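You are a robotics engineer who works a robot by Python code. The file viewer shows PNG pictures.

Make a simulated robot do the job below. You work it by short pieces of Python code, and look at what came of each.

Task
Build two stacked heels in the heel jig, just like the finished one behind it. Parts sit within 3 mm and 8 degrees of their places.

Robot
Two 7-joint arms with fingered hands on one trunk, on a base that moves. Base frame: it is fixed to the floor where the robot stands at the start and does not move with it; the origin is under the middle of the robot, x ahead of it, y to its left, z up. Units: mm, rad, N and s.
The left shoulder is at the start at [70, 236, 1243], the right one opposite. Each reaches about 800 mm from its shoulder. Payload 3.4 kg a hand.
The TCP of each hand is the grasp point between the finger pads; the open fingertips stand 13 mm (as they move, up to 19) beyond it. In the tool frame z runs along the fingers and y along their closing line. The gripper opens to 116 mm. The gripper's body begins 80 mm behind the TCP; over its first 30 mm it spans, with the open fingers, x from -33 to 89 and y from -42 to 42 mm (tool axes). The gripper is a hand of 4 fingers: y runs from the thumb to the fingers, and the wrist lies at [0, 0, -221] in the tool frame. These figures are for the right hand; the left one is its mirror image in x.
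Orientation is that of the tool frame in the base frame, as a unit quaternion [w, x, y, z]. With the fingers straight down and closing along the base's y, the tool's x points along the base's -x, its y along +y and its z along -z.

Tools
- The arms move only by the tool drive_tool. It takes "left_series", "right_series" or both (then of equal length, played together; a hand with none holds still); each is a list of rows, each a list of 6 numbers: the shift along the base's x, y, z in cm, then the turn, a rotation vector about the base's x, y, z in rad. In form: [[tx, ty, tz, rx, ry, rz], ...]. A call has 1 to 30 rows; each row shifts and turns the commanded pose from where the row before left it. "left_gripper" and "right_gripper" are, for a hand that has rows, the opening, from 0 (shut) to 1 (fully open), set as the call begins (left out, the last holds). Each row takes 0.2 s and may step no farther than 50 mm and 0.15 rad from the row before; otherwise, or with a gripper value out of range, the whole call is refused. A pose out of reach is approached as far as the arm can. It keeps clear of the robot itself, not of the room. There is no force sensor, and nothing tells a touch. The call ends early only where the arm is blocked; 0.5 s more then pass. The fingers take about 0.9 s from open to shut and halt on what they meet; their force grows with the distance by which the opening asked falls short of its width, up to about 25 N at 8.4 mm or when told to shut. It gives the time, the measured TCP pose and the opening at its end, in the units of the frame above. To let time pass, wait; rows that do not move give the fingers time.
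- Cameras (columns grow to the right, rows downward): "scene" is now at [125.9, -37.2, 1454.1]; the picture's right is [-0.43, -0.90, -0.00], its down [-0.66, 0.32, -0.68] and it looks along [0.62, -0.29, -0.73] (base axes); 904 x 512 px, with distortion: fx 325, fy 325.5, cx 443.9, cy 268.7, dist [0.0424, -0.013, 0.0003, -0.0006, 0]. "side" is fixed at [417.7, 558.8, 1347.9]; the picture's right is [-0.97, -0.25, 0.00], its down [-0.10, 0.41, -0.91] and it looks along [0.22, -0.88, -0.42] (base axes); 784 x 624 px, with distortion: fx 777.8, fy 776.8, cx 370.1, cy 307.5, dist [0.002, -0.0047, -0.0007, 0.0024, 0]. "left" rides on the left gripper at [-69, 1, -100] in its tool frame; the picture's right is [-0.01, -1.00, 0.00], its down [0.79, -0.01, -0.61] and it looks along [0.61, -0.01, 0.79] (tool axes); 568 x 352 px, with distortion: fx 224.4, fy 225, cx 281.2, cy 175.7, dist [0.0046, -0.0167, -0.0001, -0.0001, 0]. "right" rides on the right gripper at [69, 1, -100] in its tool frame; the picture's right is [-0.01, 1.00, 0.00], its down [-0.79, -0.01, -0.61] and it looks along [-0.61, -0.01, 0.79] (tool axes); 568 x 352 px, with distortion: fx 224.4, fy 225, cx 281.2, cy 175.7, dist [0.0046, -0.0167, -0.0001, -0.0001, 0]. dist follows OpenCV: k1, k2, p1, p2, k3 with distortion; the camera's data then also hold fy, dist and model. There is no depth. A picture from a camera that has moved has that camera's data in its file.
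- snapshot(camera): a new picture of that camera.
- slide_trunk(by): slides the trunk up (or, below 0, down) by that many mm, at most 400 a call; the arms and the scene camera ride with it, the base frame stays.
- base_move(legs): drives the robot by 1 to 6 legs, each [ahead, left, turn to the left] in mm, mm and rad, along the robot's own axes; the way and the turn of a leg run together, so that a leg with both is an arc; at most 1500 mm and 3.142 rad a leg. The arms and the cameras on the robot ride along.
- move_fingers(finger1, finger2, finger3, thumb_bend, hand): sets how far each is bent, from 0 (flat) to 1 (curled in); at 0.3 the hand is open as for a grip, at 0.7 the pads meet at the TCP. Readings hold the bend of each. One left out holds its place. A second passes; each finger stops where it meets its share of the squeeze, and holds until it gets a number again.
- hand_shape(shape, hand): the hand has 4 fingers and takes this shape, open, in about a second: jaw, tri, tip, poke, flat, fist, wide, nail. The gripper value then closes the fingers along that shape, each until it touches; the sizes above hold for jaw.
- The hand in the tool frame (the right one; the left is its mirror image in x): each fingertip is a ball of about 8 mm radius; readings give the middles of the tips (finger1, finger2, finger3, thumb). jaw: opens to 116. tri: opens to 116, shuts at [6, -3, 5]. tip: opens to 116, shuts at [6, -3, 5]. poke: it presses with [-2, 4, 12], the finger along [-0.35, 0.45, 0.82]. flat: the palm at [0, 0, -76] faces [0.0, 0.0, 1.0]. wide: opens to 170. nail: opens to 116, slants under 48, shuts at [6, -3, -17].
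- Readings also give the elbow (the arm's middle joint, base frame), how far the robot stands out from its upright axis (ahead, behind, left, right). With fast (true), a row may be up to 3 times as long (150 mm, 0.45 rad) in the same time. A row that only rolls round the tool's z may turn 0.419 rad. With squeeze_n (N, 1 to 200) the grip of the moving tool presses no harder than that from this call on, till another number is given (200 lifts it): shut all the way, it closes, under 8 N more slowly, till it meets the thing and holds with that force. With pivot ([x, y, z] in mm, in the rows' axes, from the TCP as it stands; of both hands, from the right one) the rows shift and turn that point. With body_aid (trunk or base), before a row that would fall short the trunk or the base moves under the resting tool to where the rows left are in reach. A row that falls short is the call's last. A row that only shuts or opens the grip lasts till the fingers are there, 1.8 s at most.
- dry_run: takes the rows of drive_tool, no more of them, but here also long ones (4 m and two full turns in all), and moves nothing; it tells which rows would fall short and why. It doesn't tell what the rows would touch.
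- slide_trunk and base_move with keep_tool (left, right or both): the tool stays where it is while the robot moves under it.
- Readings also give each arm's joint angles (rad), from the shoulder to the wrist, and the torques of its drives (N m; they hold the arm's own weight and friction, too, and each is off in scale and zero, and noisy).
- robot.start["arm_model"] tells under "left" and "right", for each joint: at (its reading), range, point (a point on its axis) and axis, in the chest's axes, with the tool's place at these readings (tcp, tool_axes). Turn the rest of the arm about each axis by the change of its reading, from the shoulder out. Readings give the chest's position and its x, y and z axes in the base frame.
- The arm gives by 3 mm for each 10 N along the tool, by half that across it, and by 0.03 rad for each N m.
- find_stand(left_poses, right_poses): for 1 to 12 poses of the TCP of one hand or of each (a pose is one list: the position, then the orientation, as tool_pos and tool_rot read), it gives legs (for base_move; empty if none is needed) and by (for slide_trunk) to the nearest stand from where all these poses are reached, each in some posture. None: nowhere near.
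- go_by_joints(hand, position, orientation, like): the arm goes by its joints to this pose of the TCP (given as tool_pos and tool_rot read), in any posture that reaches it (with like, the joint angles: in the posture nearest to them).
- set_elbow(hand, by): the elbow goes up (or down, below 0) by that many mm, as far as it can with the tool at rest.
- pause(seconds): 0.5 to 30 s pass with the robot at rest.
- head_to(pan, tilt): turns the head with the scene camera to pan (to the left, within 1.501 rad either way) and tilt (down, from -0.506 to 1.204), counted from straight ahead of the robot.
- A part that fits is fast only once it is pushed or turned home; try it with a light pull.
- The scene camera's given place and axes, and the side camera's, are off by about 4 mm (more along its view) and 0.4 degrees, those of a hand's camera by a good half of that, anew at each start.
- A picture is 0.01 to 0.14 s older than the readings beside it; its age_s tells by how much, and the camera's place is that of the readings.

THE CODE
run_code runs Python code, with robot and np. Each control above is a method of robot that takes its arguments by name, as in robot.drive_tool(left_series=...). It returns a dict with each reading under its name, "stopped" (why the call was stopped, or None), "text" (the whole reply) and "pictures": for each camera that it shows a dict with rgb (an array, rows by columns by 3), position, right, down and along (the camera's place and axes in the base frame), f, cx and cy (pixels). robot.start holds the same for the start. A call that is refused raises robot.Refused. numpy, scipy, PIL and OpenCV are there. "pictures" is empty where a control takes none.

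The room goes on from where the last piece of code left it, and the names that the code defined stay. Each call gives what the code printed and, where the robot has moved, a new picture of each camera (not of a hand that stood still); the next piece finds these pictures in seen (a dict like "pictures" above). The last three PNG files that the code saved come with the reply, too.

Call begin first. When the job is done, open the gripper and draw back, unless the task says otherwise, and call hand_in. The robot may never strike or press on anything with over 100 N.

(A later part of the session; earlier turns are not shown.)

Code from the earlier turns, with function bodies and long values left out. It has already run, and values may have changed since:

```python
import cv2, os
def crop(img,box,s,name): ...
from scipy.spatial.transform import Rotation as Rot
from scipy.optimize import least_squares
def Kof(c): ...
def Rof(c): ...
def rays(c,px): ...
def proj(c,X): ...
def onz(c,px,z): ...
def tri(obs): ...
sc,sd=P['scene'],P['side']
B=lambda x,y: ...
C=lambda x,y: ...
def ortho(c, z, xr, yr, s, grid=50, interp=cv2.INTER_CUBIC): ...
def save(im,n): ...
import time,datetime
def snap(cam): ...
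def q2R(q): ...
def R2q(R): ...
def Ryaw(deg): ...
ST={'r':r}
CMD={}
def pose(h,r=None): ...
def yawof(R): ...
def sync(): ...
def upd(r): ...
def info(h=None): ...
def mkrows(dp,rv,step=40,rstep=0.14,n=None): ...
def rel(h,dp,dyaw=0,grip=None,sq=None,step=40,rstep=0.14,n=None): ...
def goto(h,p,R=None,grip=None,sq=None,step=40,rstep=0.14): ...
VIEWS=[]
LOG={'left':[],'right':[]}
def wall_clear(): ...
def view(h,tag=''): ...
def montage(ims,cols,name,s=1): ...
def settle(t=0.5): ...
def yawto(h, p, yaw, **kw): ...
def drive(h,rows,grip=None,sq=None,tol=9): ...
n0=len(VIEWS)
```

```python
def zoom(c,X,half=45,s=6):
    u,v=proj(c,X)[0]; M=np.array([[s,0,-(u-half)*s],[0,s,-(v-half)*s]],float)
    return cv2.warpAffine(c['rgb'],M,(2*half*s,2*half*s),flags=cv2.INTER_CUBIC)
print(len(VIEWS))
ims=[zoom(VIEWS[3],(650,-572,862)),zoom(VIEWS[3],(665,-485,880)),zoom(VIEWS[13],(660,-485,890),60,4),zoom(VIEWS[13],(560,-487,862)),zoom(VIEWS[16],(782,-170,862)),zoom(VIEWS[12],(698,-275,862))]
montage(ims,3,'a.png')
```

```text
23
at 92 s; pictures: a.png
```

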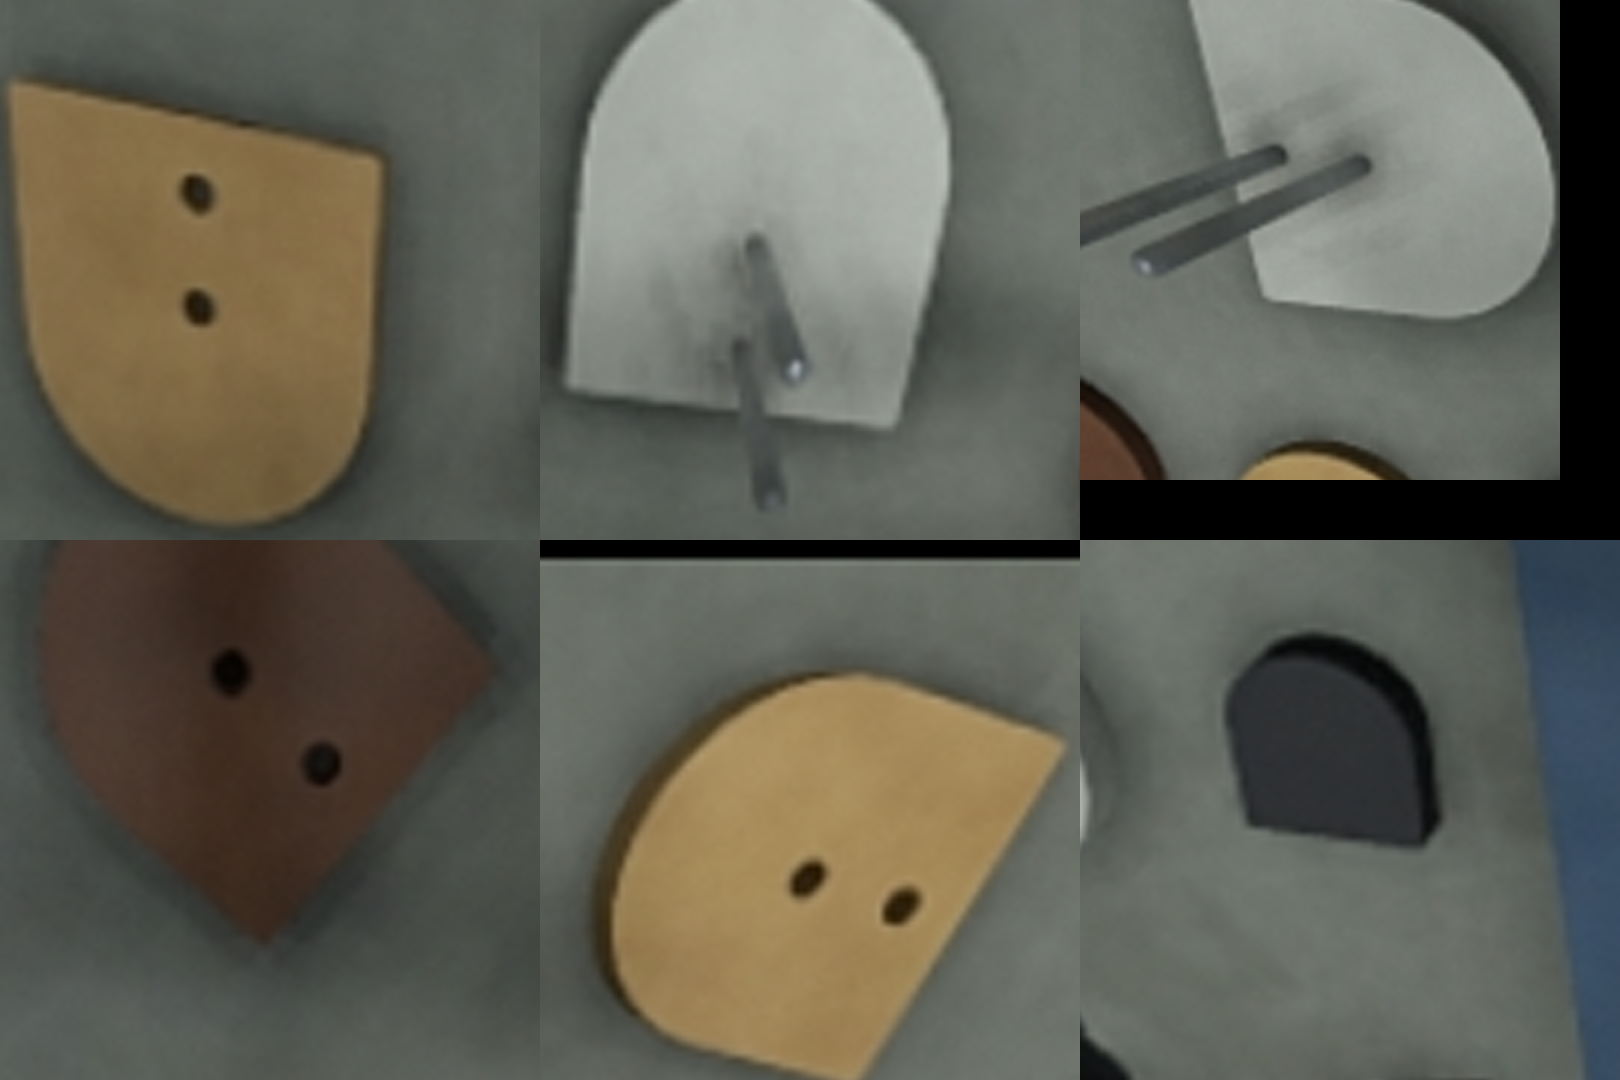

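```python
H0={'Ta':((183,242),(187,216)),'Tb':((246,357),(220,357)),'Tc':((164,573),(163,547)),'Td':((269,508),(282,530)),'Te':((519,246),(511,270)),'Tf':((841,401),(866,401)),'Tg':((1153,502),(1157,478)),'Th':((1147,657),(1124,650)),
'Ba':((156,479),(165,455)),'Bb':((341,368),(352,390)),'Bc':((426,573),(420,548)),'Bd':((522,395),(521,370)),'Be':((912,264),(906,289)),'Bf':((999,247),(1022,257)),'Bg':((1108,326),(1123,306)),'Bh':((1010,636),(1026,616))}
HOLES={k:np.array([[950-p[1]/1.6,150-p[0]/1.6,862.] for p in v]) for k,v in H0.items()}
def patch(c,ctr,half,s,z):
    g=np.arange(-half,half+1e-6,1/s); X,Y=np.meshgrid(ctr[0]+g,ctr[1]+g,indexing='ij')
    Pw=np.c_[X.ravel(),Y.ravel(),np.full(X.size,z)]
    q=(Pw-c['position'])@Rof(c)
    uv=proj(c,Pw).astype(np.float32); uv[(q[:,2]<5)|((q[:,0]**2+q[:,1]**2)>2.6*q[:,2]**2)]=-50
    uv=uv.reshape(X.shape+(2,))
    im=cv2.remap(c['rgb'].astype(np.float32),uv[...,0],uv[...,1],cv2.INTER_CUBIC)
    ok=(uv[...,0]>1)&(uv[...,1]>1)&(uv[...,0]<c['rgb'].shape[1]-2)&(uv[...,1]<c['rgb'].shape[0]-2)
    return im,X,Y,ok
def find_holes(c,Hp,search=7,s=4,minpx=1.1):
    ctr=Hp.mean(0); z=ctr[2]
    q=(ctr-c['position'])@Rof(c)
    if q[2]<20: return None
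    J=proj(c,[ctr,ctr+[1,0,0],ctr+[0,1,0]]); sv=np.linalg.svd(J[1:]-J[0])[1]
    if sv[1]*2.5<minpx: return None
    im,X,Y,ok=patch(c,ctr,search+16,s,z)
    G=im[...,0]*.6+im[...,1]*.4
    g=np.arange(-6*s,6*s+1)/s; rr=np.hypot(*np.meshgrid(g,g))
    kin=(rr<2.0).astype(np.float32); kin/=kin.sum(); kr=((rr>4)&(rr<6)).astype(np.float32); kr/=kr.sum()
    a=cv2.filter2D(G,-1,kin); b=cv2.filter2D(G,-1,kr); b2=np.sqrt(np.maximum(cv2.filter2D(G*G,-1,kr)-b*b,0))
    warm=cv2.filter2D(((im[...,0]-im[...,2])>0.18*im[...,0]+1).astype(np.float32)*ok,-1,kr)
    resp=(b-a-1.5*b2)/(b+5)*(warm>0.97)
    idx=[np.round((h[:2]-[X[0,0],Y[0,0]])*s).astype(int) for h in Hp]; n=int(search*s)
    rd=cv2.dilate(resp,np.ones((7,7),np.uint8))
    sc_=np.minimum(*[rd[i[0]-n:i[0]+n+1,i[1]-n:i[1]+n+1] for i in idx])+0.3*sum(resp[i[0]-n:i[0]+n+1,i[1]-n:i[1]+n+1] for i in idx)
    k=np.array(np.unravel_index(sc_.argmax(),sc_.shape))-n
    out=[]
    for i in idx:
        j=i+k; w=resp[j[0]-4:j[0]+5,j[1]-4:j[1]+5]
        if w.max()<0.12: return None
        j=j+np.array(np.unravel_index(w.argmax(),w.shape))-4
        p=np.array([X[j[0],j[1]],Y[j[0],j[1]]])
        for it in range(4):
            d=np.hypot(X-p[0],Y-p[1]); ring=(d>4.3)&(d<6); A=np.c_[np.ones(ring.sum()),X[ring]-p[0],Y[ring]-p[1]]
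            co=np.linalg.lstsq(A,G[ring],rcond=None)[0]; m=d<4.3
            bg=co[0]+co[1]*(X[m]-p[0])+co[2]*(Y[m]-p[1]); w=1-G[m]/bg; w=np.clip(w/np.percentile(w,95),0.15,0.8)-0.15
            p=np.array([(w*X[m]).sum(),(w*Y[m]).sum()])/w.sum()
        out.append([p[0],p[1],z])
    out=np.array(out)
    if abs(np.linalg.norm(out[0]-out[1])-16)>1.8: return None
    return proj(c,out),out
OBS=[]
for i,v in enumerate(VIEWS):
    s=''
    for k in HOLES:
        f=find_holes(v,HOLES[k],search=9)
        if f is not None:
            OBS.append((i,k,f[0])); d=(f[1]-HOLES[k]).mean(0); s+=' %s(%.0f,%.0f)'%(k,d[0],d[1])
    print(i,s)
```

```text
0  Td(1,-7) Tf(2,-8) Tg(2,-8) Th(2,-8) Bc(1,-7) Bd(1,-8) Be(2,-8) Bh(2,-8)
1  Te(2,-8) Tf(2,-8) Tg(2,-7) Bb(2,-9) Bd(2,-8) Be(2,-8) Bf(2,-8)
2  Tf(2,-9) Tg(2,-9) Bd(1,-9) Be(2,-9) Bf(2,-10)
3  Tf(4,-10) Tg(4,-11) Be(4,-11) Bf(4,-11)
4  Tf(1,-11) Tg(1,-11) Be(2,-11) Bf(1,-11) Bh(2,-10)
5  Tf(2,-10) Tg(1,-9) Bb(2,-11) Be(2,-10) Bf(1,-10)
6  Td(1,-9) Te(0,-8) Tf(1,-7) Bc(1,-8) Bd(0,-7) Be(1,-7) Bh(2,-6)
7  Td(2,-8) Te(1,-8) Tf(1,-6) Ba(2,-8) Bb(1,-8) Bc(2,-7) Bd(1,-8)
8  Td(1,-8) Te(1,-9) Tf(1,-8) Ba(1,-8) Bb(1,-9) Bc(2,-8) Bd(1,-8)
9  Td(2,-6) Te(3,-7) Tf(3,-7) Ba(2,-6) Bb(2,-7) Bc(2,-6) Bd(2,-7)
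10  Te(3,-8) Tf(3,-8) Tg(2,-8) Bb(3,-7) Bd(3,-7) Be(3,-9) Bf(3,-9)
11  Tf(0,-8) Be(1,-8)
12  Bd(0,-10)
13  Tf(-0,-11) Bh(0,-11)
14  Te(0,-12) Bc(1,-11) Bd(0,-11)
15  Tb(-2,-11) Td(-1,-11) Te(-1,-11) Bb(-1,-11) Bc(-0,-10) Bd(-1,-10)
16  Te(3,-10) Tf(4,-8) Bd(3,-9)
17  Tf(3,-11) Be(4,-11)
18 
19 
20 
21  Tf(2,-11)
22  Tf(4,-11) Be(5,-12)
at 92 s; pictures: none, as the robot has not moved
```

```python
for k in HOLES: HOLES[k]=HOLES[k]+[2,-9,0]
def withpose(v,p,Rm):
    c=dict(v); c['position']=np.array(p); c['right'],c['down'],c['along']=Rm[:,0],Rm[:,1],Rm[:,2]; return c
HE={'right':np.zeros(6),'left':np.zeros(6)}
def corr(v,he=None,d=None):
    he=HE[v['hand']] if he is None else he
    Rm=Rof(v); p=v['position']+Rm@he[:3]; Rm=Rm@Rot.from_rotvec(he[3:]).as_matrix()
    if d is not None: p=p+d[:3]; Rm=Rot.from_rotvec(d[3:]).as_matrix()@Rm
    return withpose(v,p,Rm)
def detect_all(ids,search=6):
    O=[]
    for i in ids:
        c=corr(VIEWS[i])
        for k in HOLES:
            f=find_holes(c,HOLES[k],search=search)
            if f is not None: O.append((i,k,f[0]))
    return O
OBS=detect_all(range(len(VIEWS)))
def bundle(OBS,sp=1.0,sr=0.002,spx=0.15,verbose=True):
    keys=sorted({o[1] for o in OBS}); ids=sorted({o[0] for o in OBS})
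    x0=[np.zeros(6),np.zeros(6),[16,862]]
    for k in keys:
        h=HOLES[k]; d=h[1]-h[0]; x0.append([h[0,0],h[0,1],np.arctan2(d[1],d[0])])
    x0=np.concatenate(x0+[np.zeros(6*len(ids))]); o0=14+3*len(keys)
    def holes(x,k):
        a=x[14+3*keys.index(k):][:3]; return np.array([[a[0],a[1],x[13]],[a[0]+x[12]*np.cos(a[2]),a[1]+x[12]*np.sin(a[2]),x[13]]])
    byv={i:[o for o in OBS if o[0]==i] for i in ids}
    def res(x):
        out=[]; Hs={k:holes(x,k) for k in keys}
        for n,i in enumerate(ids):
            v=VIEWS[i]; d=x[o0+6*n:o0+6*n+6]; c=corr(v,x[:6] if v['hand']=='right' else x[6:12],d)
            out.append(((proj(c,np.vstack([Hs[o[1]] for o in byv[i]]))-np.vstack([o[2] for o in byv[i]]))/spx).ravel())
        pri=[x[o0:].reshape(-1,6)/np.array([sp]*3+[sr]*3),x[:12].reshape(2,6)/np.array([3.]*3+[.006]*3)]
        return np.concatenate(out+[p.ravel() for p in pri])
    s=least_squares(res,x0,loss='soft_l1',f_scale=2,x_scale='jac'); x=s.x
    npx=4*len(OBS); rp=s.fun[:npx]*spx
    if verbose:
        print('rms px',np.sqrt((rp**2).mean()),'max',np.abs(rp).max(),'d,z',x[12:14]); print('HE r',x[:3],np.degrees(x[3:6]),'HE l',x[6:9],np.degrees(x[9:12]))
    D={i:x[o0+6*n:o0+6*n+6] for n,i in enumerate(ids)}
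    return x,{k:holes(x,k) for k in keys},D,rp.reshape(-1,4)
t0=time.time(); x,Hn,D,rp=bundle(OBS); print(time.time()-t0)
HE['right']=x[:6].copy()
for k in HOLES:
    if k in Hn: HOLES[k]=Hn[k]
    else: HOLES[k][:,2]=x[13]
OBS=detect_all(range(len(VIEWS)),4)
x,Hn,D,rp=bundle(OBS); HE['right']=x[:6].copy(); HOLES.update(Hn)
for i in D: print(i,sum(o[0]==i for o in OBS),D[i][:3],np.degrees(D[i][3:]))
```

```text
rms px 0.05239963877096401 max 0.21443597936388414 d,z [ 16.01 859.59]
HE r [-1.67 -0.15 -0.24] [ 0.1  -0.04 -0.07] HE l [ 0. -0. -0.] [-0. -0. -0.]
30.098695039749146
rms px 0.05218515907664108 max 0.21493036475720828 d,z [ 16.01 859.59]
HE r [-1.67 -0.15 -0.24] [ 0.1  -0.04 -0.07] HE l [ 0. -0.  0.] [-0. -0. -0.]
0 8 [ 0.46  0.13 -0.19] [-0.06  0.01 -0.07]
1 7 [ 0.22 -0.31  0.46] [-0.02  0.03 -0.03]
2 5 [ 0.41 -0.31  0.29] [ 0.   -0.03  0.01]
3 4 [-1.01  0.35 -0.07] [-0.    0.02  0.05]
4 5 [0.44 0.35 0.29] [ 0.05 -0.03  0.06]
5 5 [0.07 0.39 0.6 ] [-0.   -0.01  0.09]
6 7 [ 0.27 -1.16  0.53] [ 0.06  0.01 -0.05]
7 7 [-0.32 -0.1   0.71] [-0.02 -0.    0.03]
8 7 [ 0.31  0.76 -0.01] [-0.05 -0.03  0.04]
9 7 [-0.02 -0.76 -0.54] [-0.02  0.05 -0.03]
10 7 [-0.32 -0.42 -0.66] [-0.08  0.02  0.05]
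11 2 [-0.01 -0.82 -0.29] [-0.03  0.02 -0.06]
12 1 [-0.49 -0.18 -0.6 ] [-0.04  0.05  0.02]
13 2 [-0.08 -0.16 -0.37] [-0.02  0.01 -0.07]
14 3 [-0.8   0.5   0.33] [ 0.05  0.05 -0.01]
15 6 [0.42 1.06 0.22] [ 0.07 -0.05 -0.  ]
16 3 [-0.45  0.4   0.52] [-0.09 -0.04  0.08]
17 2 [ 0.35  0.49 -0.12] [ 0.02 -0.04  0.01]
18 7 [-0.2   0.19 -0.93] [-0.01 -0.04 -0.02]
19 3 [0.75 0.26 0.29] [-0.05 -0.06 -0.05]
20 3 [-0.09  0.68 -0.42] [-0.    0.01 -0.12]
21 5 [ 0.06 -0.73  0.42] [ 0.12 -0.08  0.07]
22 3 [-0.06 -0.73 -0.51] [-0.01  0.02  0.01]
at 92 s; pictures: none, as the robot has not moved
```

```python
from scipy.ndimage import map_coordinates, gaussian_filter1d
CAM={i:corr(VIEWS[i],None,D[i]) for i in D}
ZL=x[13]
def dshape(W,L,e=0,n=60,inset=2.0):
    # outline in part axes (u toward the round, v left); flat edge at u=-e ; returns pts, normals
    R=W/2; s=L-R
    nf=max(4,int(n*W/(W+2*s+np.pi*R))); ns=max(3,int(n*s/(W+2*s+np.pi*R))); nr=n-nf-2*ns
    return dshape2(W,L,e,(nf,ns,nr),inset)
def dshape2(W,L,e,cnt=(14,9,28),inset=2.0):
    nf,ns,nr=cnt; R=W/2; s=L-R
    f=np.c_[np.zeros(nf),np.linspace(R-inset,-R+inset,nf)]; a=np.linspace(-np.pi/2,np.pi/2,nr+2)[1:-1]
    s1=np.c_[np.linspace(inset,s,ns),np.full(ns,-R)]; s2=np.c_[np.linspace(s,inset,ns),np.full(ns,R)]
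    pts=np.vstack([f,s1,np.c_[s+R*np.cos(a),R*np.sin(a)],s2]); pts[:,0]-=e
    nn=np.vstack([np.tile([-1,0],(nf,1)),np.tile([0,-1],(ns,1)),np.c_[np.cos(a),np.sin(a)],np.tile([0,1],(ns,1))])
    return pts,nn
def place(pts,x,y,th,z):
    c,s=np.cos(th),np.sin(th); pts=np.asarray(pts,float).reshape(-1,2); return np.c_[x+c*pts[:,0]-s*pts[:,1],y+s*pts[:,0]+c*pts[:,1],np.full(len(pts),z)]
def rotn(nn,th): return place(nn,0,0,th,0)
def handmask(c):
    im=c['rgb'].astype(float); m=(im[...,1]-im[...,0]>12)&(np.abs(im[...,2]-im[...,1])<12)&(im[...,1]>1.35*im[...,0])
    return m
def edges(c,Pw,Nw,rng=3.0,feat='col',mingrad=4,Tw=None):
    # subpixel edge search along image normals. returns pixel positions, normals, ok
    uv=proj(c,Pw); Tw=np.cross([0,0,1.],Nw) if Tw is None else Tw
    t=proj(c,Pw+0.3*Tw)-uv; t/=np.linalg.norm(t,axis=1)[:,None]+1e-12; n=np.c_[t[:,1],-t[:,0]]
    n*=np.sign(((proj(c,Pw+0.3*Nw)-uv)*n).sum(1))[:,None]
    q=(Pw-c['position'])@Rof(c); Hh,Ww=c['rgb'].shape[:2]
    ok=(q[:,2]>10)&((q[:,0]**2+q[:,1]**2)<2.6*q[:,2]**2)&(uv[:,0]>rng+3)&(uv[:,0]<Ww-rng-4)&(uv[:,1]>rng+3)&(uv[:,1]<Hh-rng-4)
    ss=np.arange(-rng-2,rng+2.01,0.25); im=c['rgb'].astype(np.float32)
    pr=0
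    for o in (-0.8,0,0.8):
        S=(uv[:,None]+ss[None,:,None]*n[:,None]+o*t[:,None]).astype(np.float32); S=np.nan_to_num(np.clip(S,-100,2000))
        pr=pr+cv2.remap(im,S[...,0],S[...,1],cv2.INTER_CUBIC)/3
    g=gaussian_filter1d(pr,1.5,axis=1,order=1)*4
    if feat=='col': G=np.linalg.norm(g,axis=2)/np.sqrt(3)
    else: G=np.maximum(-(g@np.array(feat,float)),0)   # feature falls outward
    w=np.exp(-0.5*(ss/(rng*0.9))**2)*(np.abs(ss)<=rng); k=(G*w).argmax(1); off=np.zeros(len(uv)); pk=G[np.arange(len(uv)),k]
    for i in range(len(uv)):
        j=k[i]
        while 0<j<len(ss)-1 and max(G[i,j-1],G[i,j+1])>G[i,j]: j+=1 if G[i,j+1]>G[i,j-1] else -1
        sl=slice(max(j-6,0),j+7); ww=np.maximum(G[i,sl]-0.5*G[i,j],0); off[i]=(ww*ss[sl]).sum()/(ww.sum()+1e-9)
    ok&=(pk>mingrad)&(np.abs(off)<rng)
    return uv+off[:,None]*n,n,ok
FEAT={'T':(1,0.2,-0.5),'B':(1.2,-0.9,0),'W':(.33,.33,.33),'J':(-1,0,1),'K':'col'}
def fit_model(model,x0,cams,rngs=(4,2.5,1.5,1.5),prior=None,ret=False):
    # model(x)-> list of (Pw,Nw,feat[,visfn])
    x=np.array(x0,float)
    for rng in rngs:
        M=model(x); meas=[]
        for c in cams:
            for j,m in enumerate(M):
                p,n,ok=edges(c,m[0],m[1],rng,m[2])
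                if len(m)>3: ok&=m[3](c,m[0],m[1])
                if ok.sum()>2: meas.append((c,j,p[ok],n[ok],ok))
        def res(x):
            M=model(x); r=[((proj(c,M[j][0][ok])-p)*n).sum(1) for c,j,p,n,ok in meas]
            if prior is not None: r.append(0.3*(x-np.array(x0))/np.array(prior))
            return np.concatenate(r)
        s=least_squares(res,x,loss='cauchy',f_scale=0.3); x=s.x
    return x,np.median(np.abs(s.fun)),len(s.fun)
def near(X,cams,dmax=330):
    out=[]
    for c in cams:
        q=(np.array(X)-c['position'])@Rof(c); u=proj(c,X)[0]
        if q[2]>20 and np.linalg.norm(q)<dmax and 10<u[0]<558 and 5<u[1]<290 and (abs(u[0]-285)<120 or u[1]<125): out.append(c)
    return out
PART={}
W0=dict(Ta=44,Tb=48,Tc=38,Td=56,Te=50,Tf=51,Tg=57,Th=38,Ba=41,Bb=47,Bc=41,Bd=35,Be=53,Bf=35,Bg=53,Bh=47)
for k in HOLES:
    h=HOLES[k]; th=np.arctan2(*(h[1]-h[0])[[1,0]]); PART[k]=dict(x=h[0,0],y=h[0,1],th=th,W=W0[k],L=W0[k]+6,e=11)
    cams=near(h.mean(0),CAM.values())
    if k not in Hn or not cams: print(k,'no views'); continue
    def model(a):
        p,n=dshape2(a[0],a[1],a[2]); return [(place(p,h[0,0],h[0,1],th,ZL),rotn(n,th),FEAT[k[0]])]
    a,m,n=fit_model(model,[W0[k],W0[k]+6,11],cams); PART[k].update(W=a[0],L=a[1],e=a[2]); print(k,h[0],np.degrees(th).round(1),a,round(m,2),n,len(cams))
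```

```text
Ta no views
Traceback (most recent call last):
  File "code15", line 76, in <module>
    a,m,n=fit_model(model,[W0[k],W0[k]+6,11],cams); PART[k].update(W=a[0],L=a[1],e=a[2]); print(k,h[0],np.degrees(th).round(1),a,round(m,2),n,len(cams))
          ~~~~~~~~~^^^^^^^^^^^^^^^^^^^^^^^^^^^^^^^
  File "code15", line 60, in fit_model
    s=least_squares(res,x,loss='cauchy',f_scale=0.3); x=s.x
  File "code15", line 59, in res
    return np.concatenate(r)
           ~~~~~~~~~~~~~~^^^
ValueError: need at least one array to concatenate
at 92 s; pictures: none, as the robot has not moved
```

```python
upd(robot.hand_shape(shape='wide',hand='left'))
def Rtilt(yaw,tilt):  # tilt about the tool's y (deg)
    return Ryaw(yaw)*Rot.from_euler('y',tilt,degrees=True)
n0=len(VIEWS)
yawto('right',(680,-420,1010),180)
for p,y,t in [((680,-420,1000),180,25),((690,-380,1000),180,-20),((690,-400,1010),180,0),((640,-400,1010),90,0),((640,-400,990),90,25),((640,-380,990),90,-20),((640,-430,1030),90,0)]:
    try: goto('right',p,Rtilt(y,t)); ST['yaw_right']=y
    except RuntimeError as e: print('skip',p,y,t); continue
    settle(); v=view('right','survey')
for p,y,t in [((680,50,1020),0,0),((740,10,1010),0,0),((680,-40,990),0,0),((680,-40,990),0,-25),((690,-10,1000),45,0),((700,-30,1000),90,0),((720,-20,1000),135,0),((720,0,1000),175,0),((640,-20,980),175,0),((640,-120,990),175,0),((640,-120,1000),175,-20),((680,-130,1000),90,0),((660,30,1000),-30,0),((690,0,1000),-90,0),((660,-110,990),-90,0),((660,-110,990),-90,20),((640,-100,1000),-90,0)]:
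    try:
        if t==0 and abs(y-ST['yaw_left'])>0:
            goto('left',CMD['left'][0],Ryaw(ST['yaw_left'])); yawto('left',p,y)
        else: goto('left',p,Rtilt(y,t))
    except RuntimeError as e: print('skip',p,y,t); continue
    settle(); v=view('left','survey')
info()
montage([v['rgb'] for v in VIEWS[n0:]],6,'a.png',0.55)
```

```text
left [638.9 -99.  999.6] yaw -90.1 z-axis [-0.001, -0.001, -1.0] w 168.8 elbow [573.6, 200.1, 1225.9] q [ 1.49  0.17 -1.56  1.62 -1.65  1.57 -1.69]
right [ 639.5 -428.5 1030.4] yaw 90.2 z-axis [0.001, -0.004, -1.0] w 170.2 elbow [359.7, -549.4, 1313.2] q [-0.44  1.86  0.34  1.99 -1.39  1.36  0.51]
base [229.9, -50.3, 0.001] out [515.0, 263.0, 305.0, 570.0] chest [233.8, -54.9, 1246.5] t 151.8
at 152 s; pictures: scene, right, left, side, a.png
```

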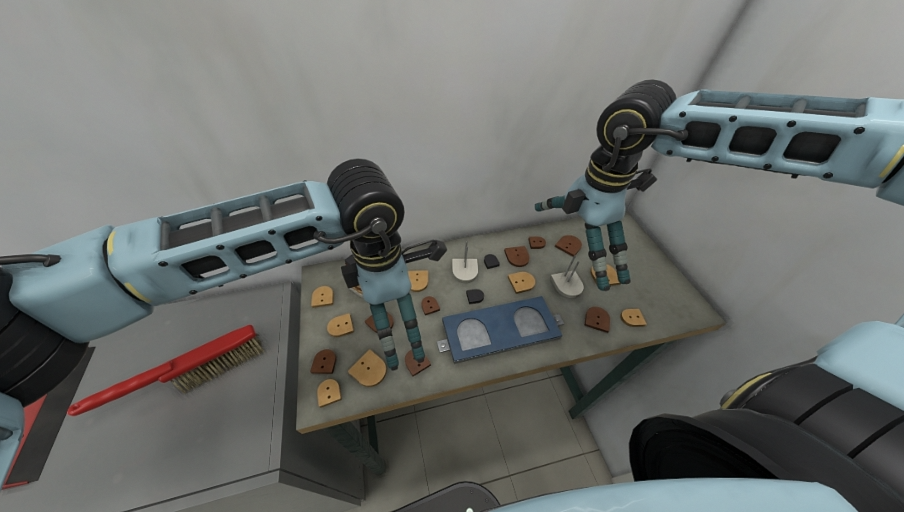

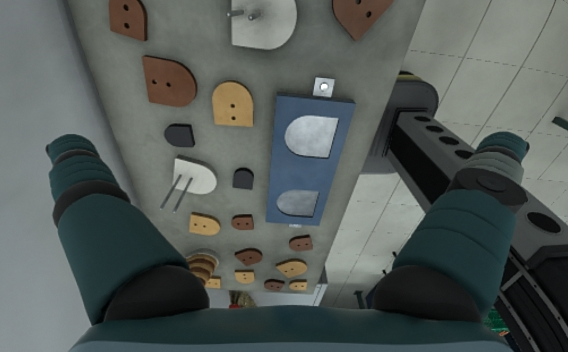

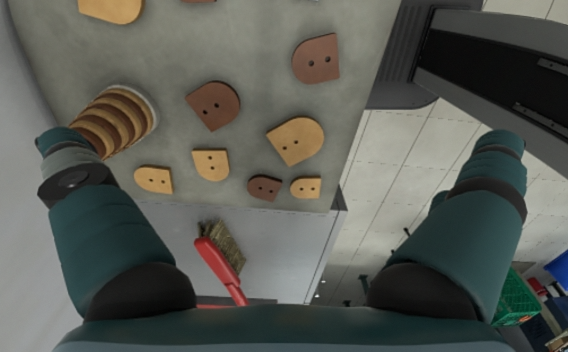

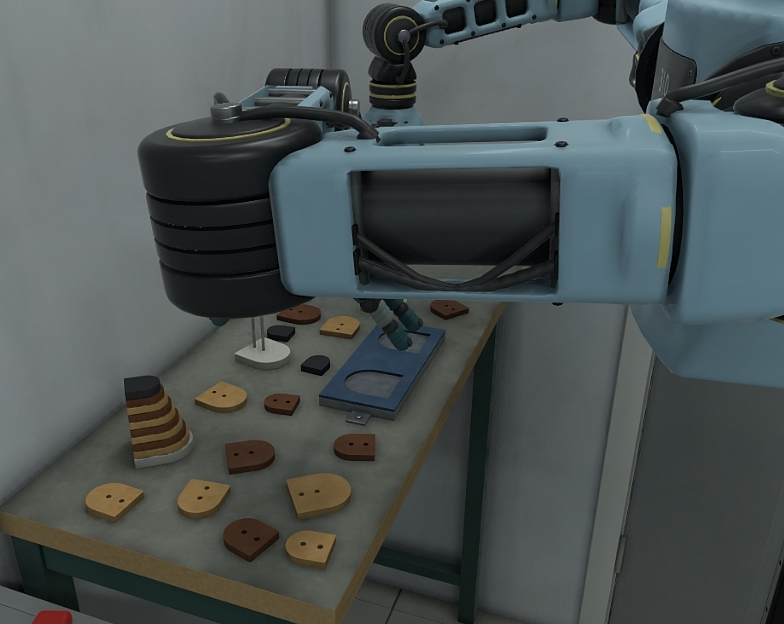

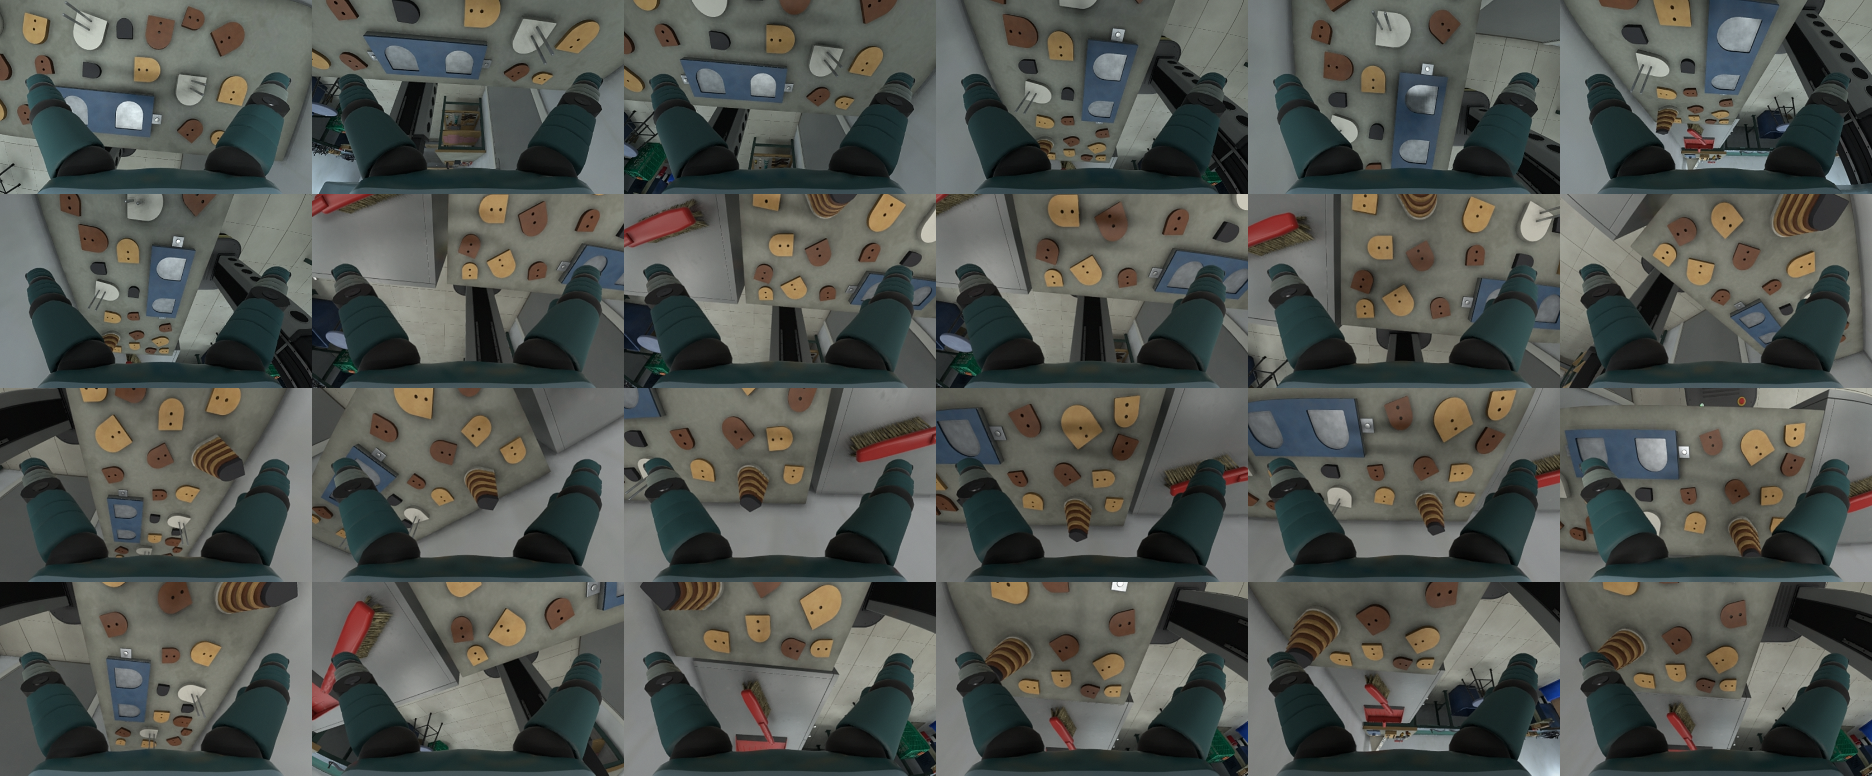

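```python
def bundle(OBS,sp=0.55,sr=0.0012,spx=0.08):
    keys=sorted({o[1] for o in OBS}); ids=sorted({o[0] for o in OBS}); ki={k:n for n,k in enumerate(keys)}
    x0=[HE['right'],HE['left'],[16,ZL]]
    for k in keys:
        h=HOLES[k]; d=h[1]-h[0]; x0.append([h[0,0],h[0,1],np.arctan2(d[1],d[0])])
    x=np.concatenate(x0+[np.zeros(6*len(ids))]); o0=14+3*len(keys)
    def holes(x,k):
        a=x[14+3*ki[k]:][:3]; return np.array([[a[0],a[1],x[13]],[a[0]+x[12]*np.cos(a[2]),a[1]+x[12]*np.sin(a[2]),x[13]]])
    byv={i:[o for o in OBS if o[0]==i] for i in ids}
    def rv(x,n,i):
        v=VIEWS[i]; c=corr(v,x[:6] if v['hand']=='right' else x[6:12],x[o0+6*n:o0+6*n+6])
        return ((proj(c,np.vstack([holes(x,o[1]) for o in byv[i]]))-np.vstack([o[2] for o in byv[i]]))/spx).ravel()
    pw=np.r_[np.tile(1/np.array([3.]*3+[.006]*3),2),np.zeros(o0-12),np.tile(1/np.array([sp]*3+[sr]*3),len(ids))]
    for it in range(6):
        Hs=np.diag(pw**2); g=pw**2*x; allr=[]
        for n,i in enumerate(ids):
            b=0 if VIEWS[i]['hand']=='right' else 6
            idx=list(range(b,b+6))+[12,13]+[14+3*ki[o[1]]+j for o in byv[i] for j in range(3)]+list(range(o0+6*n,o0+6*n+6))
            r0=rv(x,n,i); J=np.zeros((len(r0),len(idx)))
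            for m,j in enumerate(idx):
                xx=x.copy(); xx[j]+=1e-5; J[:,m]=(rv(xx,n,i)-r0)/1e-5
            w=1/(1+(r0/3)**2) if it>1 else np.ones(len(r0))
            Hs[np.ix_(idx,idx)]+=J.T@(J*w[:,None]); g[idx]+=J.T@(w*r0); allr.append(r0*spx)
        x=x-np.linalg.solve(Hs,g)
    rp=np.concatenate(allr); sd_=np.sqrt(np.diag(np.linalg.inv(Hs)))
    print('rms px %.3f max %.2f'%(np.sqrt((rp**2).mean()),np.abs(rp).max()),'d,z',x[12:14],sd_[12:14]); print('HE r',x[:3],np.degrees(x[3:6]),sd_[:3],'HE l',x[6:9],np.degrees(x[9:12]),sd_[6:9])
    return x,{k:holes(x,k) for k in keys},{i:x[o0+6*n:o0+6*n+6] for n,i in enumerate(ids)},rp
for srch in (7,4):
    OBS=detect_all(range(len(VIEWS)),srch)
    x,Hn,D,rp=bundle(OBS); HE['right']=x[:6].copy(); HE['left']=x[6:12].copy(); HOLES.update(Hn); ZL=x[13]
DD=np.array(list(D.values())); print('pose scatter',DD[:,:3].std(0),np.degrees(DD[:,3:].std(0)),len(D))
CAM={i:corr(VIEWS[i],None,D[i]) for i in D if sum(o[0]==i for o in OBS)>=3}
for k in HOLES:
    h=HOLES[k]; th=np.arctan2(*(h[1]-h[0])[[1,0]]); PART[k]=dict(x=h[0,0],y=h[0,1],th=th,W=W0[k],L=W0[k]+6,e=11)
    cams=near(h.mean(0),CAM.values())
    if k not in Hn or not cams: print(k,'no views'); continue
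    def model(a):
        p,n=dshape2(a[0],a[1],a[2]); return [(place(p,h[0,0],h[0,1],th,ZL),rotn(n,th),FEAT[k[0]])]
    a,m,n=fit_model(model,[W0[k],W0[k]+6,11],cams); PART[k].update(W=a[0],L=a[1],e=a[2]); print(k,h[0],np.degrees(th).round(1),a,round(m,2),n,len(cams))
```

```text
rms px 0.062 max 0.29 d,z [ 15.99 858.89] [0.01 0.58]
HE r [-1.61 -0.55  0.55] [ 0.13 -0.06 -0.08] [0.12 0.36 0.46] HE l [0.78 0.52 1.72] [-0.36 -0.17  0.11] [0.15 0.36 0.48]
rms px 0.062 max 0.29 d,z [ 15.99 858.89] [0.01 0.58]
HE r [-1.61 -0.55  0.55] [ 0.13 -0.06 -0.08] [0.12 0.36 0.46] HE l [0.78 0.52 1.72] [-0.36 -0.17  0.11] [0.15 0.36 0.48]
pose scatter [0.47 0.62 0.53] [0.05 0.05 0.05] 47
Ta [800.14  27.83 858.89] -9.9 [43.02 48.01 10.17] 0.07 310 6
Tb [728.17 -11.66 858.89] 90.5 [42.92 47.95 10.08] 0.08 871 16
Tc [593.17  39.85 858.89] 1.1 [37.   41.87  9.97] 0.09 772 13
Td [633.73 -26.2  858.89] -148.4 [54.93 59.8  10.03] 0.07 1114 19
Te [ 799.15 -183.7   858.89] 162.1 [48.94 53.91  9.98] 0.09 592 10
Tf [ 702.56 -386.23  858.89] -94.1 [48.94 53.84  9.99] 0.08 915 16
Tg [ 638.14 -583.2   858.89] -11.2 [54.92 59.78  9.97] 0.08 530 9
Th [ 540.79 -579.82  858.89] 72.5 [36.93 41.85  9.87] 0.07 120 2
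Ba [652.12  44.79 858.89] -21.2 [39.55 44.53  9.8 ] 0.22 711 13
Bb [722.28 -71.49 858.89] -151.5 [45.67 50.43  9.79] 0.22 970 17
Bc [ 593.58 -124.52  858.89] 13.1 [39.88 44.44  9.71] 0.23 1116 19
Bd [ 704.91 -185.3   858.89] 1.4 [33.72 38.25  9.91] 0.26 1145 20
Be [ 788.67 -430.9   858.89] 168.8 [51.47 56.4   9.36] 0.26 596 10
Bf [ 798.43 -486.19  858.89] -108.6 [34.37 37.93  9.49] 0.28 396 8
Bg [ 754.33 -550.74  858.89] -61.3 [51.48 56.47 10.33] 0.17 300 5
Bh [ 554.92 -492.85  858.89] -41.3 [45.97 50.61  9.96] 0.19 468 9
at 152 s; pictures: none, as the robot has not moved
```

```python
def rect(a,b,n=(24,12),inset=3):
    # length a along u, b along v, centred
    u=np.linspace(-a/2+inset,a/2-inset,n[1]); v=np.linspace(-b/2+inset,b/2-inset,n[0])
    p=np.vstack([np.c_[np.full(n[0],-a/2),v],np.c_[np.full(n[0],a/2),v],np.c_[u,np.full(n[1],-b/2)],np.c_[u,np.full(n[1],b/2)]])
    nn=np.vstack([np.tile([-1,0],(n[0],1)),np.tile([1,0],(n[0],1)),np.tile([0,-1],(n[1],1)),np.tile([0,1],(n[1],1))]); return p,nn
def facing(c,Pw,Nw): return ((c['position']-Pw)*Nw).sum(1)>0
def away(c,Pw,Nw): return ((c['position']-Pw)*Nw).sum(1)<0
def draw(c,Ps,X=None,half=60,s=5,col=(255,0,0)):
    if X is None: u0,v0=0,0; im=cv2.resize(c['rgb'],None,fx=s,fy=s,interpolation=cv2.INTER_CUBIC); f=lambda p:(p+0.5)*s-0.5
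    else:
        u,v=proj(c,X)[0]; im=zoom(c,X,half,s); f=lambda p:(p-[u-half,v-half])*s
    cols=[(255,0,0),(0,255,0),(255,255,0),(0,255,255),(255,0,255)]
    for j,Pw in enumerate(Ps):
        for p in f(proj(c,Pw)):
            if np.all(np.abs(p)<5000): cv2.circle(im,(int(p[0]*8),int(p[1]*8)),9,cols[j%5],-1,cv2.LINE_AA,3)
    return im
cams=near((612,-300,868),CAM.values(),330)
def jigm(a):
    p,n=rect(a[4],a[5]); return [(place(p,a[0],a[1],a[2],a[3]),rotn(n,a[2]),'col',away)]
a,m,n=fit_model(jigm,[612,-301,np.radians(-6.2),867,95,216],cams,rngs=(6,4,2,1.5)); JIG=a; print('jig',a,np.degrees(a[2]),m,n)
POCK=[]
for y0,x0 in [(-241,590),(-360,577)]:
    def pm(a):
        p,n=dshape2(a[4],a[5],0); return [(place(p,a[0],a[1],a[2],a[3]),-rotn(n,a[2]),'col',away)]
    a,m,n=fit_model(pm,[x0,y0,JIG[2],JIG[3],60,65],cams,rngs=(6,4,2,1.5)); POCK.append(a); print('pocket',a,np.degrees(a[2]),m,n)
for k,(x0,y0,th,W,z) in {'W1':(800,-297,160,58,861),'W2':(683,-494,175,58,861),'K1':(757,-355,-3,31,859),'K2':(702,-265,-100,31,859)}.items():
    cams=near((x0+15*np.cos(np.radians(th)),y0+15*np.sin(np.radians(th)),860),CAM.values())
    e=10 if k[0]=='W' else 0
    def bm(a):
        p,n=dshape2(a[4],a[5],e); return [(place(p,a[0],a[1],a[2],a[3]),rotn(n,a[2]),FEAT[k[0]],away if k[0]=='K' else (lambda c,P_,N_:np.ones(len(P_),bool)))]
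    a,m,n=fit_model(bm,[x0,y0,np.radians(th),z,W,W+5],cams,rngs=(7,5,3,1.5,1.5),prior=[50,50,1,5,5,5]); print(k,a,np.degrees(a[2]),m,n)
    if e==0: a[0]+=10*np.cos(a[2]); a[1]+=10*np.sin(a[2])
    PART[k]=dict(x=a[0],y=a[1],th=a[2],z=a[3],W=a[4],L=a[5],e=10)
def outline(k,z=None):
    q=PART[k]; return place(dshape2(q['W'],q['L'],q['e'])[0],q['x'],q['y'],q['th'],z or q.get('z',ZL))
Ps=[jigm(JIG)[0][0]]+[pm(a)[0][0] for a in POCK]+[outline(k) for k in ['W1','W2','K1','K2']]
montage([draw(CAM[i],Ps,s=2) for i in (0,1,5,23)],2,'a.png',0.85)
```

```text
jig [ 611.63 -302.43   -0.11  866.6    94.87  219.94] -6.122100180205811 0.1283739660205329 863
pocket [ 586.1  -239.28   -0.11  866.26   59.35   64.14] -6.178923735465625 0.1333591847108787 491
pocket [ 573.36 -358.68   -0.11  866.26   59.52   64.13] -6.334445111512603 0.13267356136098593 447
W1 [ 792.93 -298.72    2.79  862.92   58.15   63.24] 159.74113007248923 0.07273651021210965 592
W2 [ 679.   -495.43    3.01  862.84   58.12   63.03] 172.72755833865008 0.10210269078412818 914
K1 [ 762.78 -359.63   -0.05  859.64   31.1    35.81] -3.066450069563468 0.08058112598790892 466
K2 [ 704.25 -269.16   -1.75  859.48   31.11   36.07] -100.14000718961195 0.09470437476139063 532
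at 152 s; pictures: a.png
```

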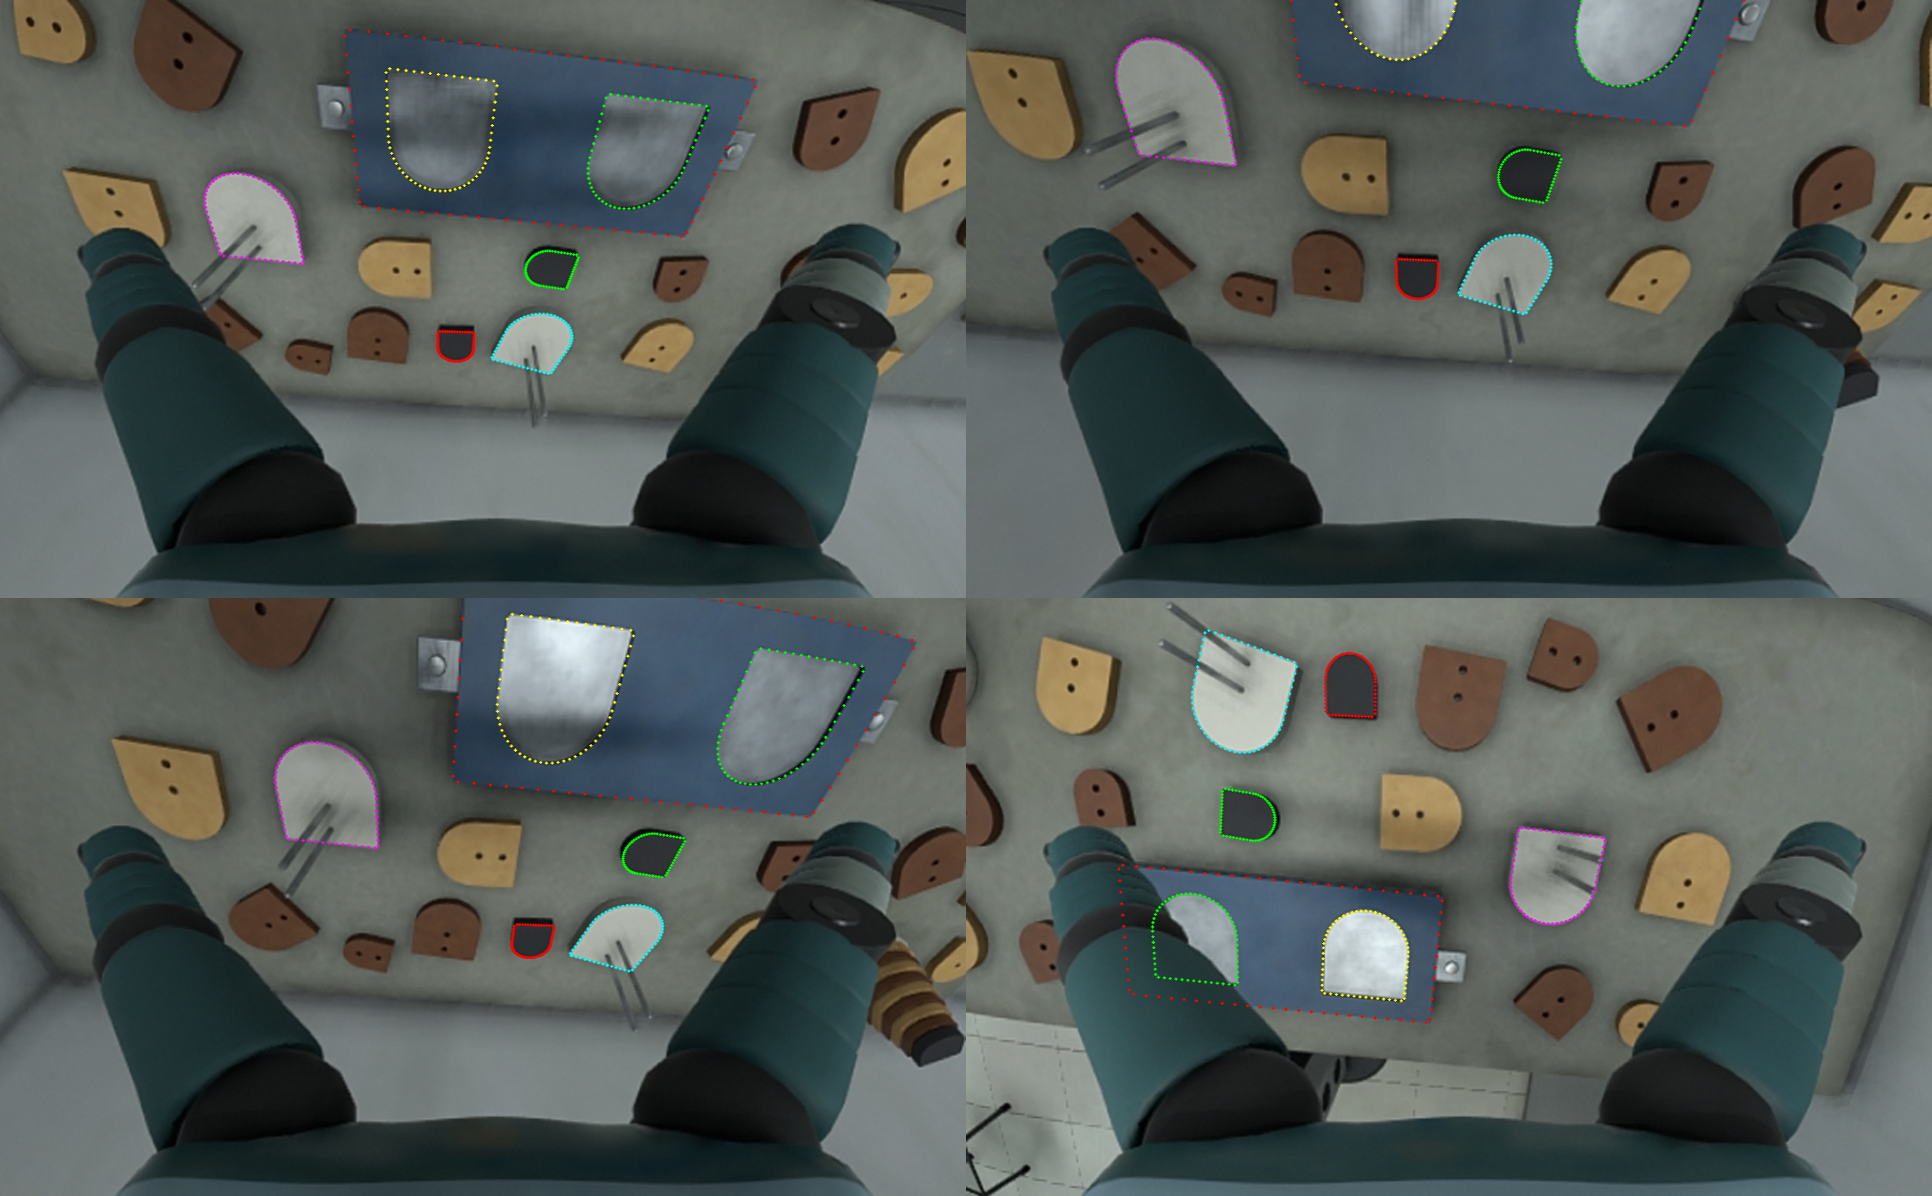

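```python
for k in HOLES:
    W=min([55,52,49,46,43,40,37,34],key=lambda w:abs(w-PART[k]['W'])); PART[k].update(W=W,L=W+5,e=10,z=ZL)
for k in ['W1','W2']: PART[k].update(W=58,L=63)
for k in ['K1','K2']: PART[k].update(W=31,L=36)
def steep(c,Pw,Nw):
    d=c['position']-Pw; return (d*Nw).sum(1)>0.55*np.linalg.norm(d,axis=1)
for k in ['Td','Tf','Te','Bc','Bb','K1','K2']:
    q=PART[k]; cams=near((q['x'],q['y'],858),CAM.values(),300)
    def bm(a):
        p,n=dshape2(q['W'],q['L'],10); return [(place(p,q['x'],q['y'],q['th'],a[0]),rotn(n,q['th']),(-.3,-.4,-.6),steep)]
    print(k,'bottom',fit_model(bm,[851.5],cams,rngs=(2.5,1.5,1.5)))
# model heel
cams=near((800,-60,890),CAM.values(),300)
def mm(a):
    p,n=dshape2(31,36,10); return [(place(p,a[0],a[1],a[2],a[3]),rotn(n,a[2]),(-.33,-.33,-.33),away)]
X,e=tri([(sd,(60+322/5,340+193/5)),(sc,B(241,157))]); X2,e2=tri([(sd,(60+328/5,340+267/5)),(sc,B(206,181))]); print(X,e,X2,e2)
ims=[zoom(c,(805,-62,895),60,4) for c in cams[:8]]
montage(ims,4,'a.png')
q=PART['W2']; ims=[]
for i in (0,1,13,5,11,26):
    c=CAM.get(i) or corr(VIEWS[i],None,D[i]); Ps=[np.vstack([place([[u,0]],q['x'],q['y'],q['th'],z) for u in (0,16)]) for z in (862.9,920,925,930,935)]
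    ims.append(draw(c,Ps,(q['x'],q['y'],905),50,5))
montage(ims,3,'b.png')
```

```text
Td bottom (array([851.27]), np.float64(0.05174134101869188), 6)
Traceback (most recent call last):
  File "code19", line 12, in <module>
    print(k,'bottom',fit_model(bm,[851.5],cams,rngs=(2.5,1.5,1.5)))
                     ~~~~~~~~~^^^^^^^^^^^^^^^^^^^^^^^^^^^^^^^^^^^^
  File "code15", line 60, in fit_model
    s=least_squares(res,x,loss='cauchy',f_scale=0.3); x=s.x
  File "code15", line 59, in res
    return np.concatenate(r)
           ~~~~~~~~~~~~~~^^^
ValueError: need at least one array to concatenate
at 152 s; pictures: none, as the robot has not moved
```

```python
def steep(c,Pw,Nw):
    d=c['position']-Pw; return (d*Nw).sum(1)>0.35*np.linalg.norm(d,axis=1)
for k in ['Td','Tf','Te','Bc','Bb','Be','K1','K2']:
    q=PART[k]; cams=near((q['x'],q['y'],858),CAM.values(),330)
    def bm(a):
        p,n=dshape2(q['W'],q['L'],10); return [(place(p,q['x'],q['y'],q['th'],a[0]),rotn(n,q['th']),(-.1,-.4,-.7),steep)]
    try: print(k,'bottom',fit_model(bm,[851.5],cams,rngs=(2.5,1.5,1.5)))
    except ValueError: print(k,'none')
cams=near((800,-60,890),CAM.values(),300)
ims=[zoom(c,(805,-62,895),60,4) for c in cams[:8]]
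montage(ims,4,'a.png')
q=PART['W2']; ims=[]
for i in (0,1,13,5,11,26):
    c=CAM.get(i) or corr(VIEWS[i],None,D[i]); Ps=[np.vstack([place([[u,0]],q['x'],q['y'],q['th'],z) for u in (0,16)]) for z in (862.9,920,925,930,935)]
    ims.append(draw(c,Ps,(q['x'],q['y'],905),50,5))
montage(ims,3,'b.png')
```

```text
Td bottom (array([851.32]), np.float64(0.08117062490370235), 175)
Tf bottom (array([851.59]), np.float64(0.10911784698256924), 78)
Te bottom (array([851.47]), np.float64(0.0916484062328666), 128)
Bc bottom (array([851.65]), np.float64(0.09059823800975193), 141)
Bb bottom (array([851.81]), np.float64(0.05826578705095903), 72)
Be bottom (array([851.66]), np.float64(0.06371000765260565), 88)
K1 bottom (array([851.13]), np.float64(0.1430005157023529), 136)
K2 bottom (array([851.38]), np.float64(0.09730032406711772), 192)
at 152 s; pictures: a.png, b.png
```

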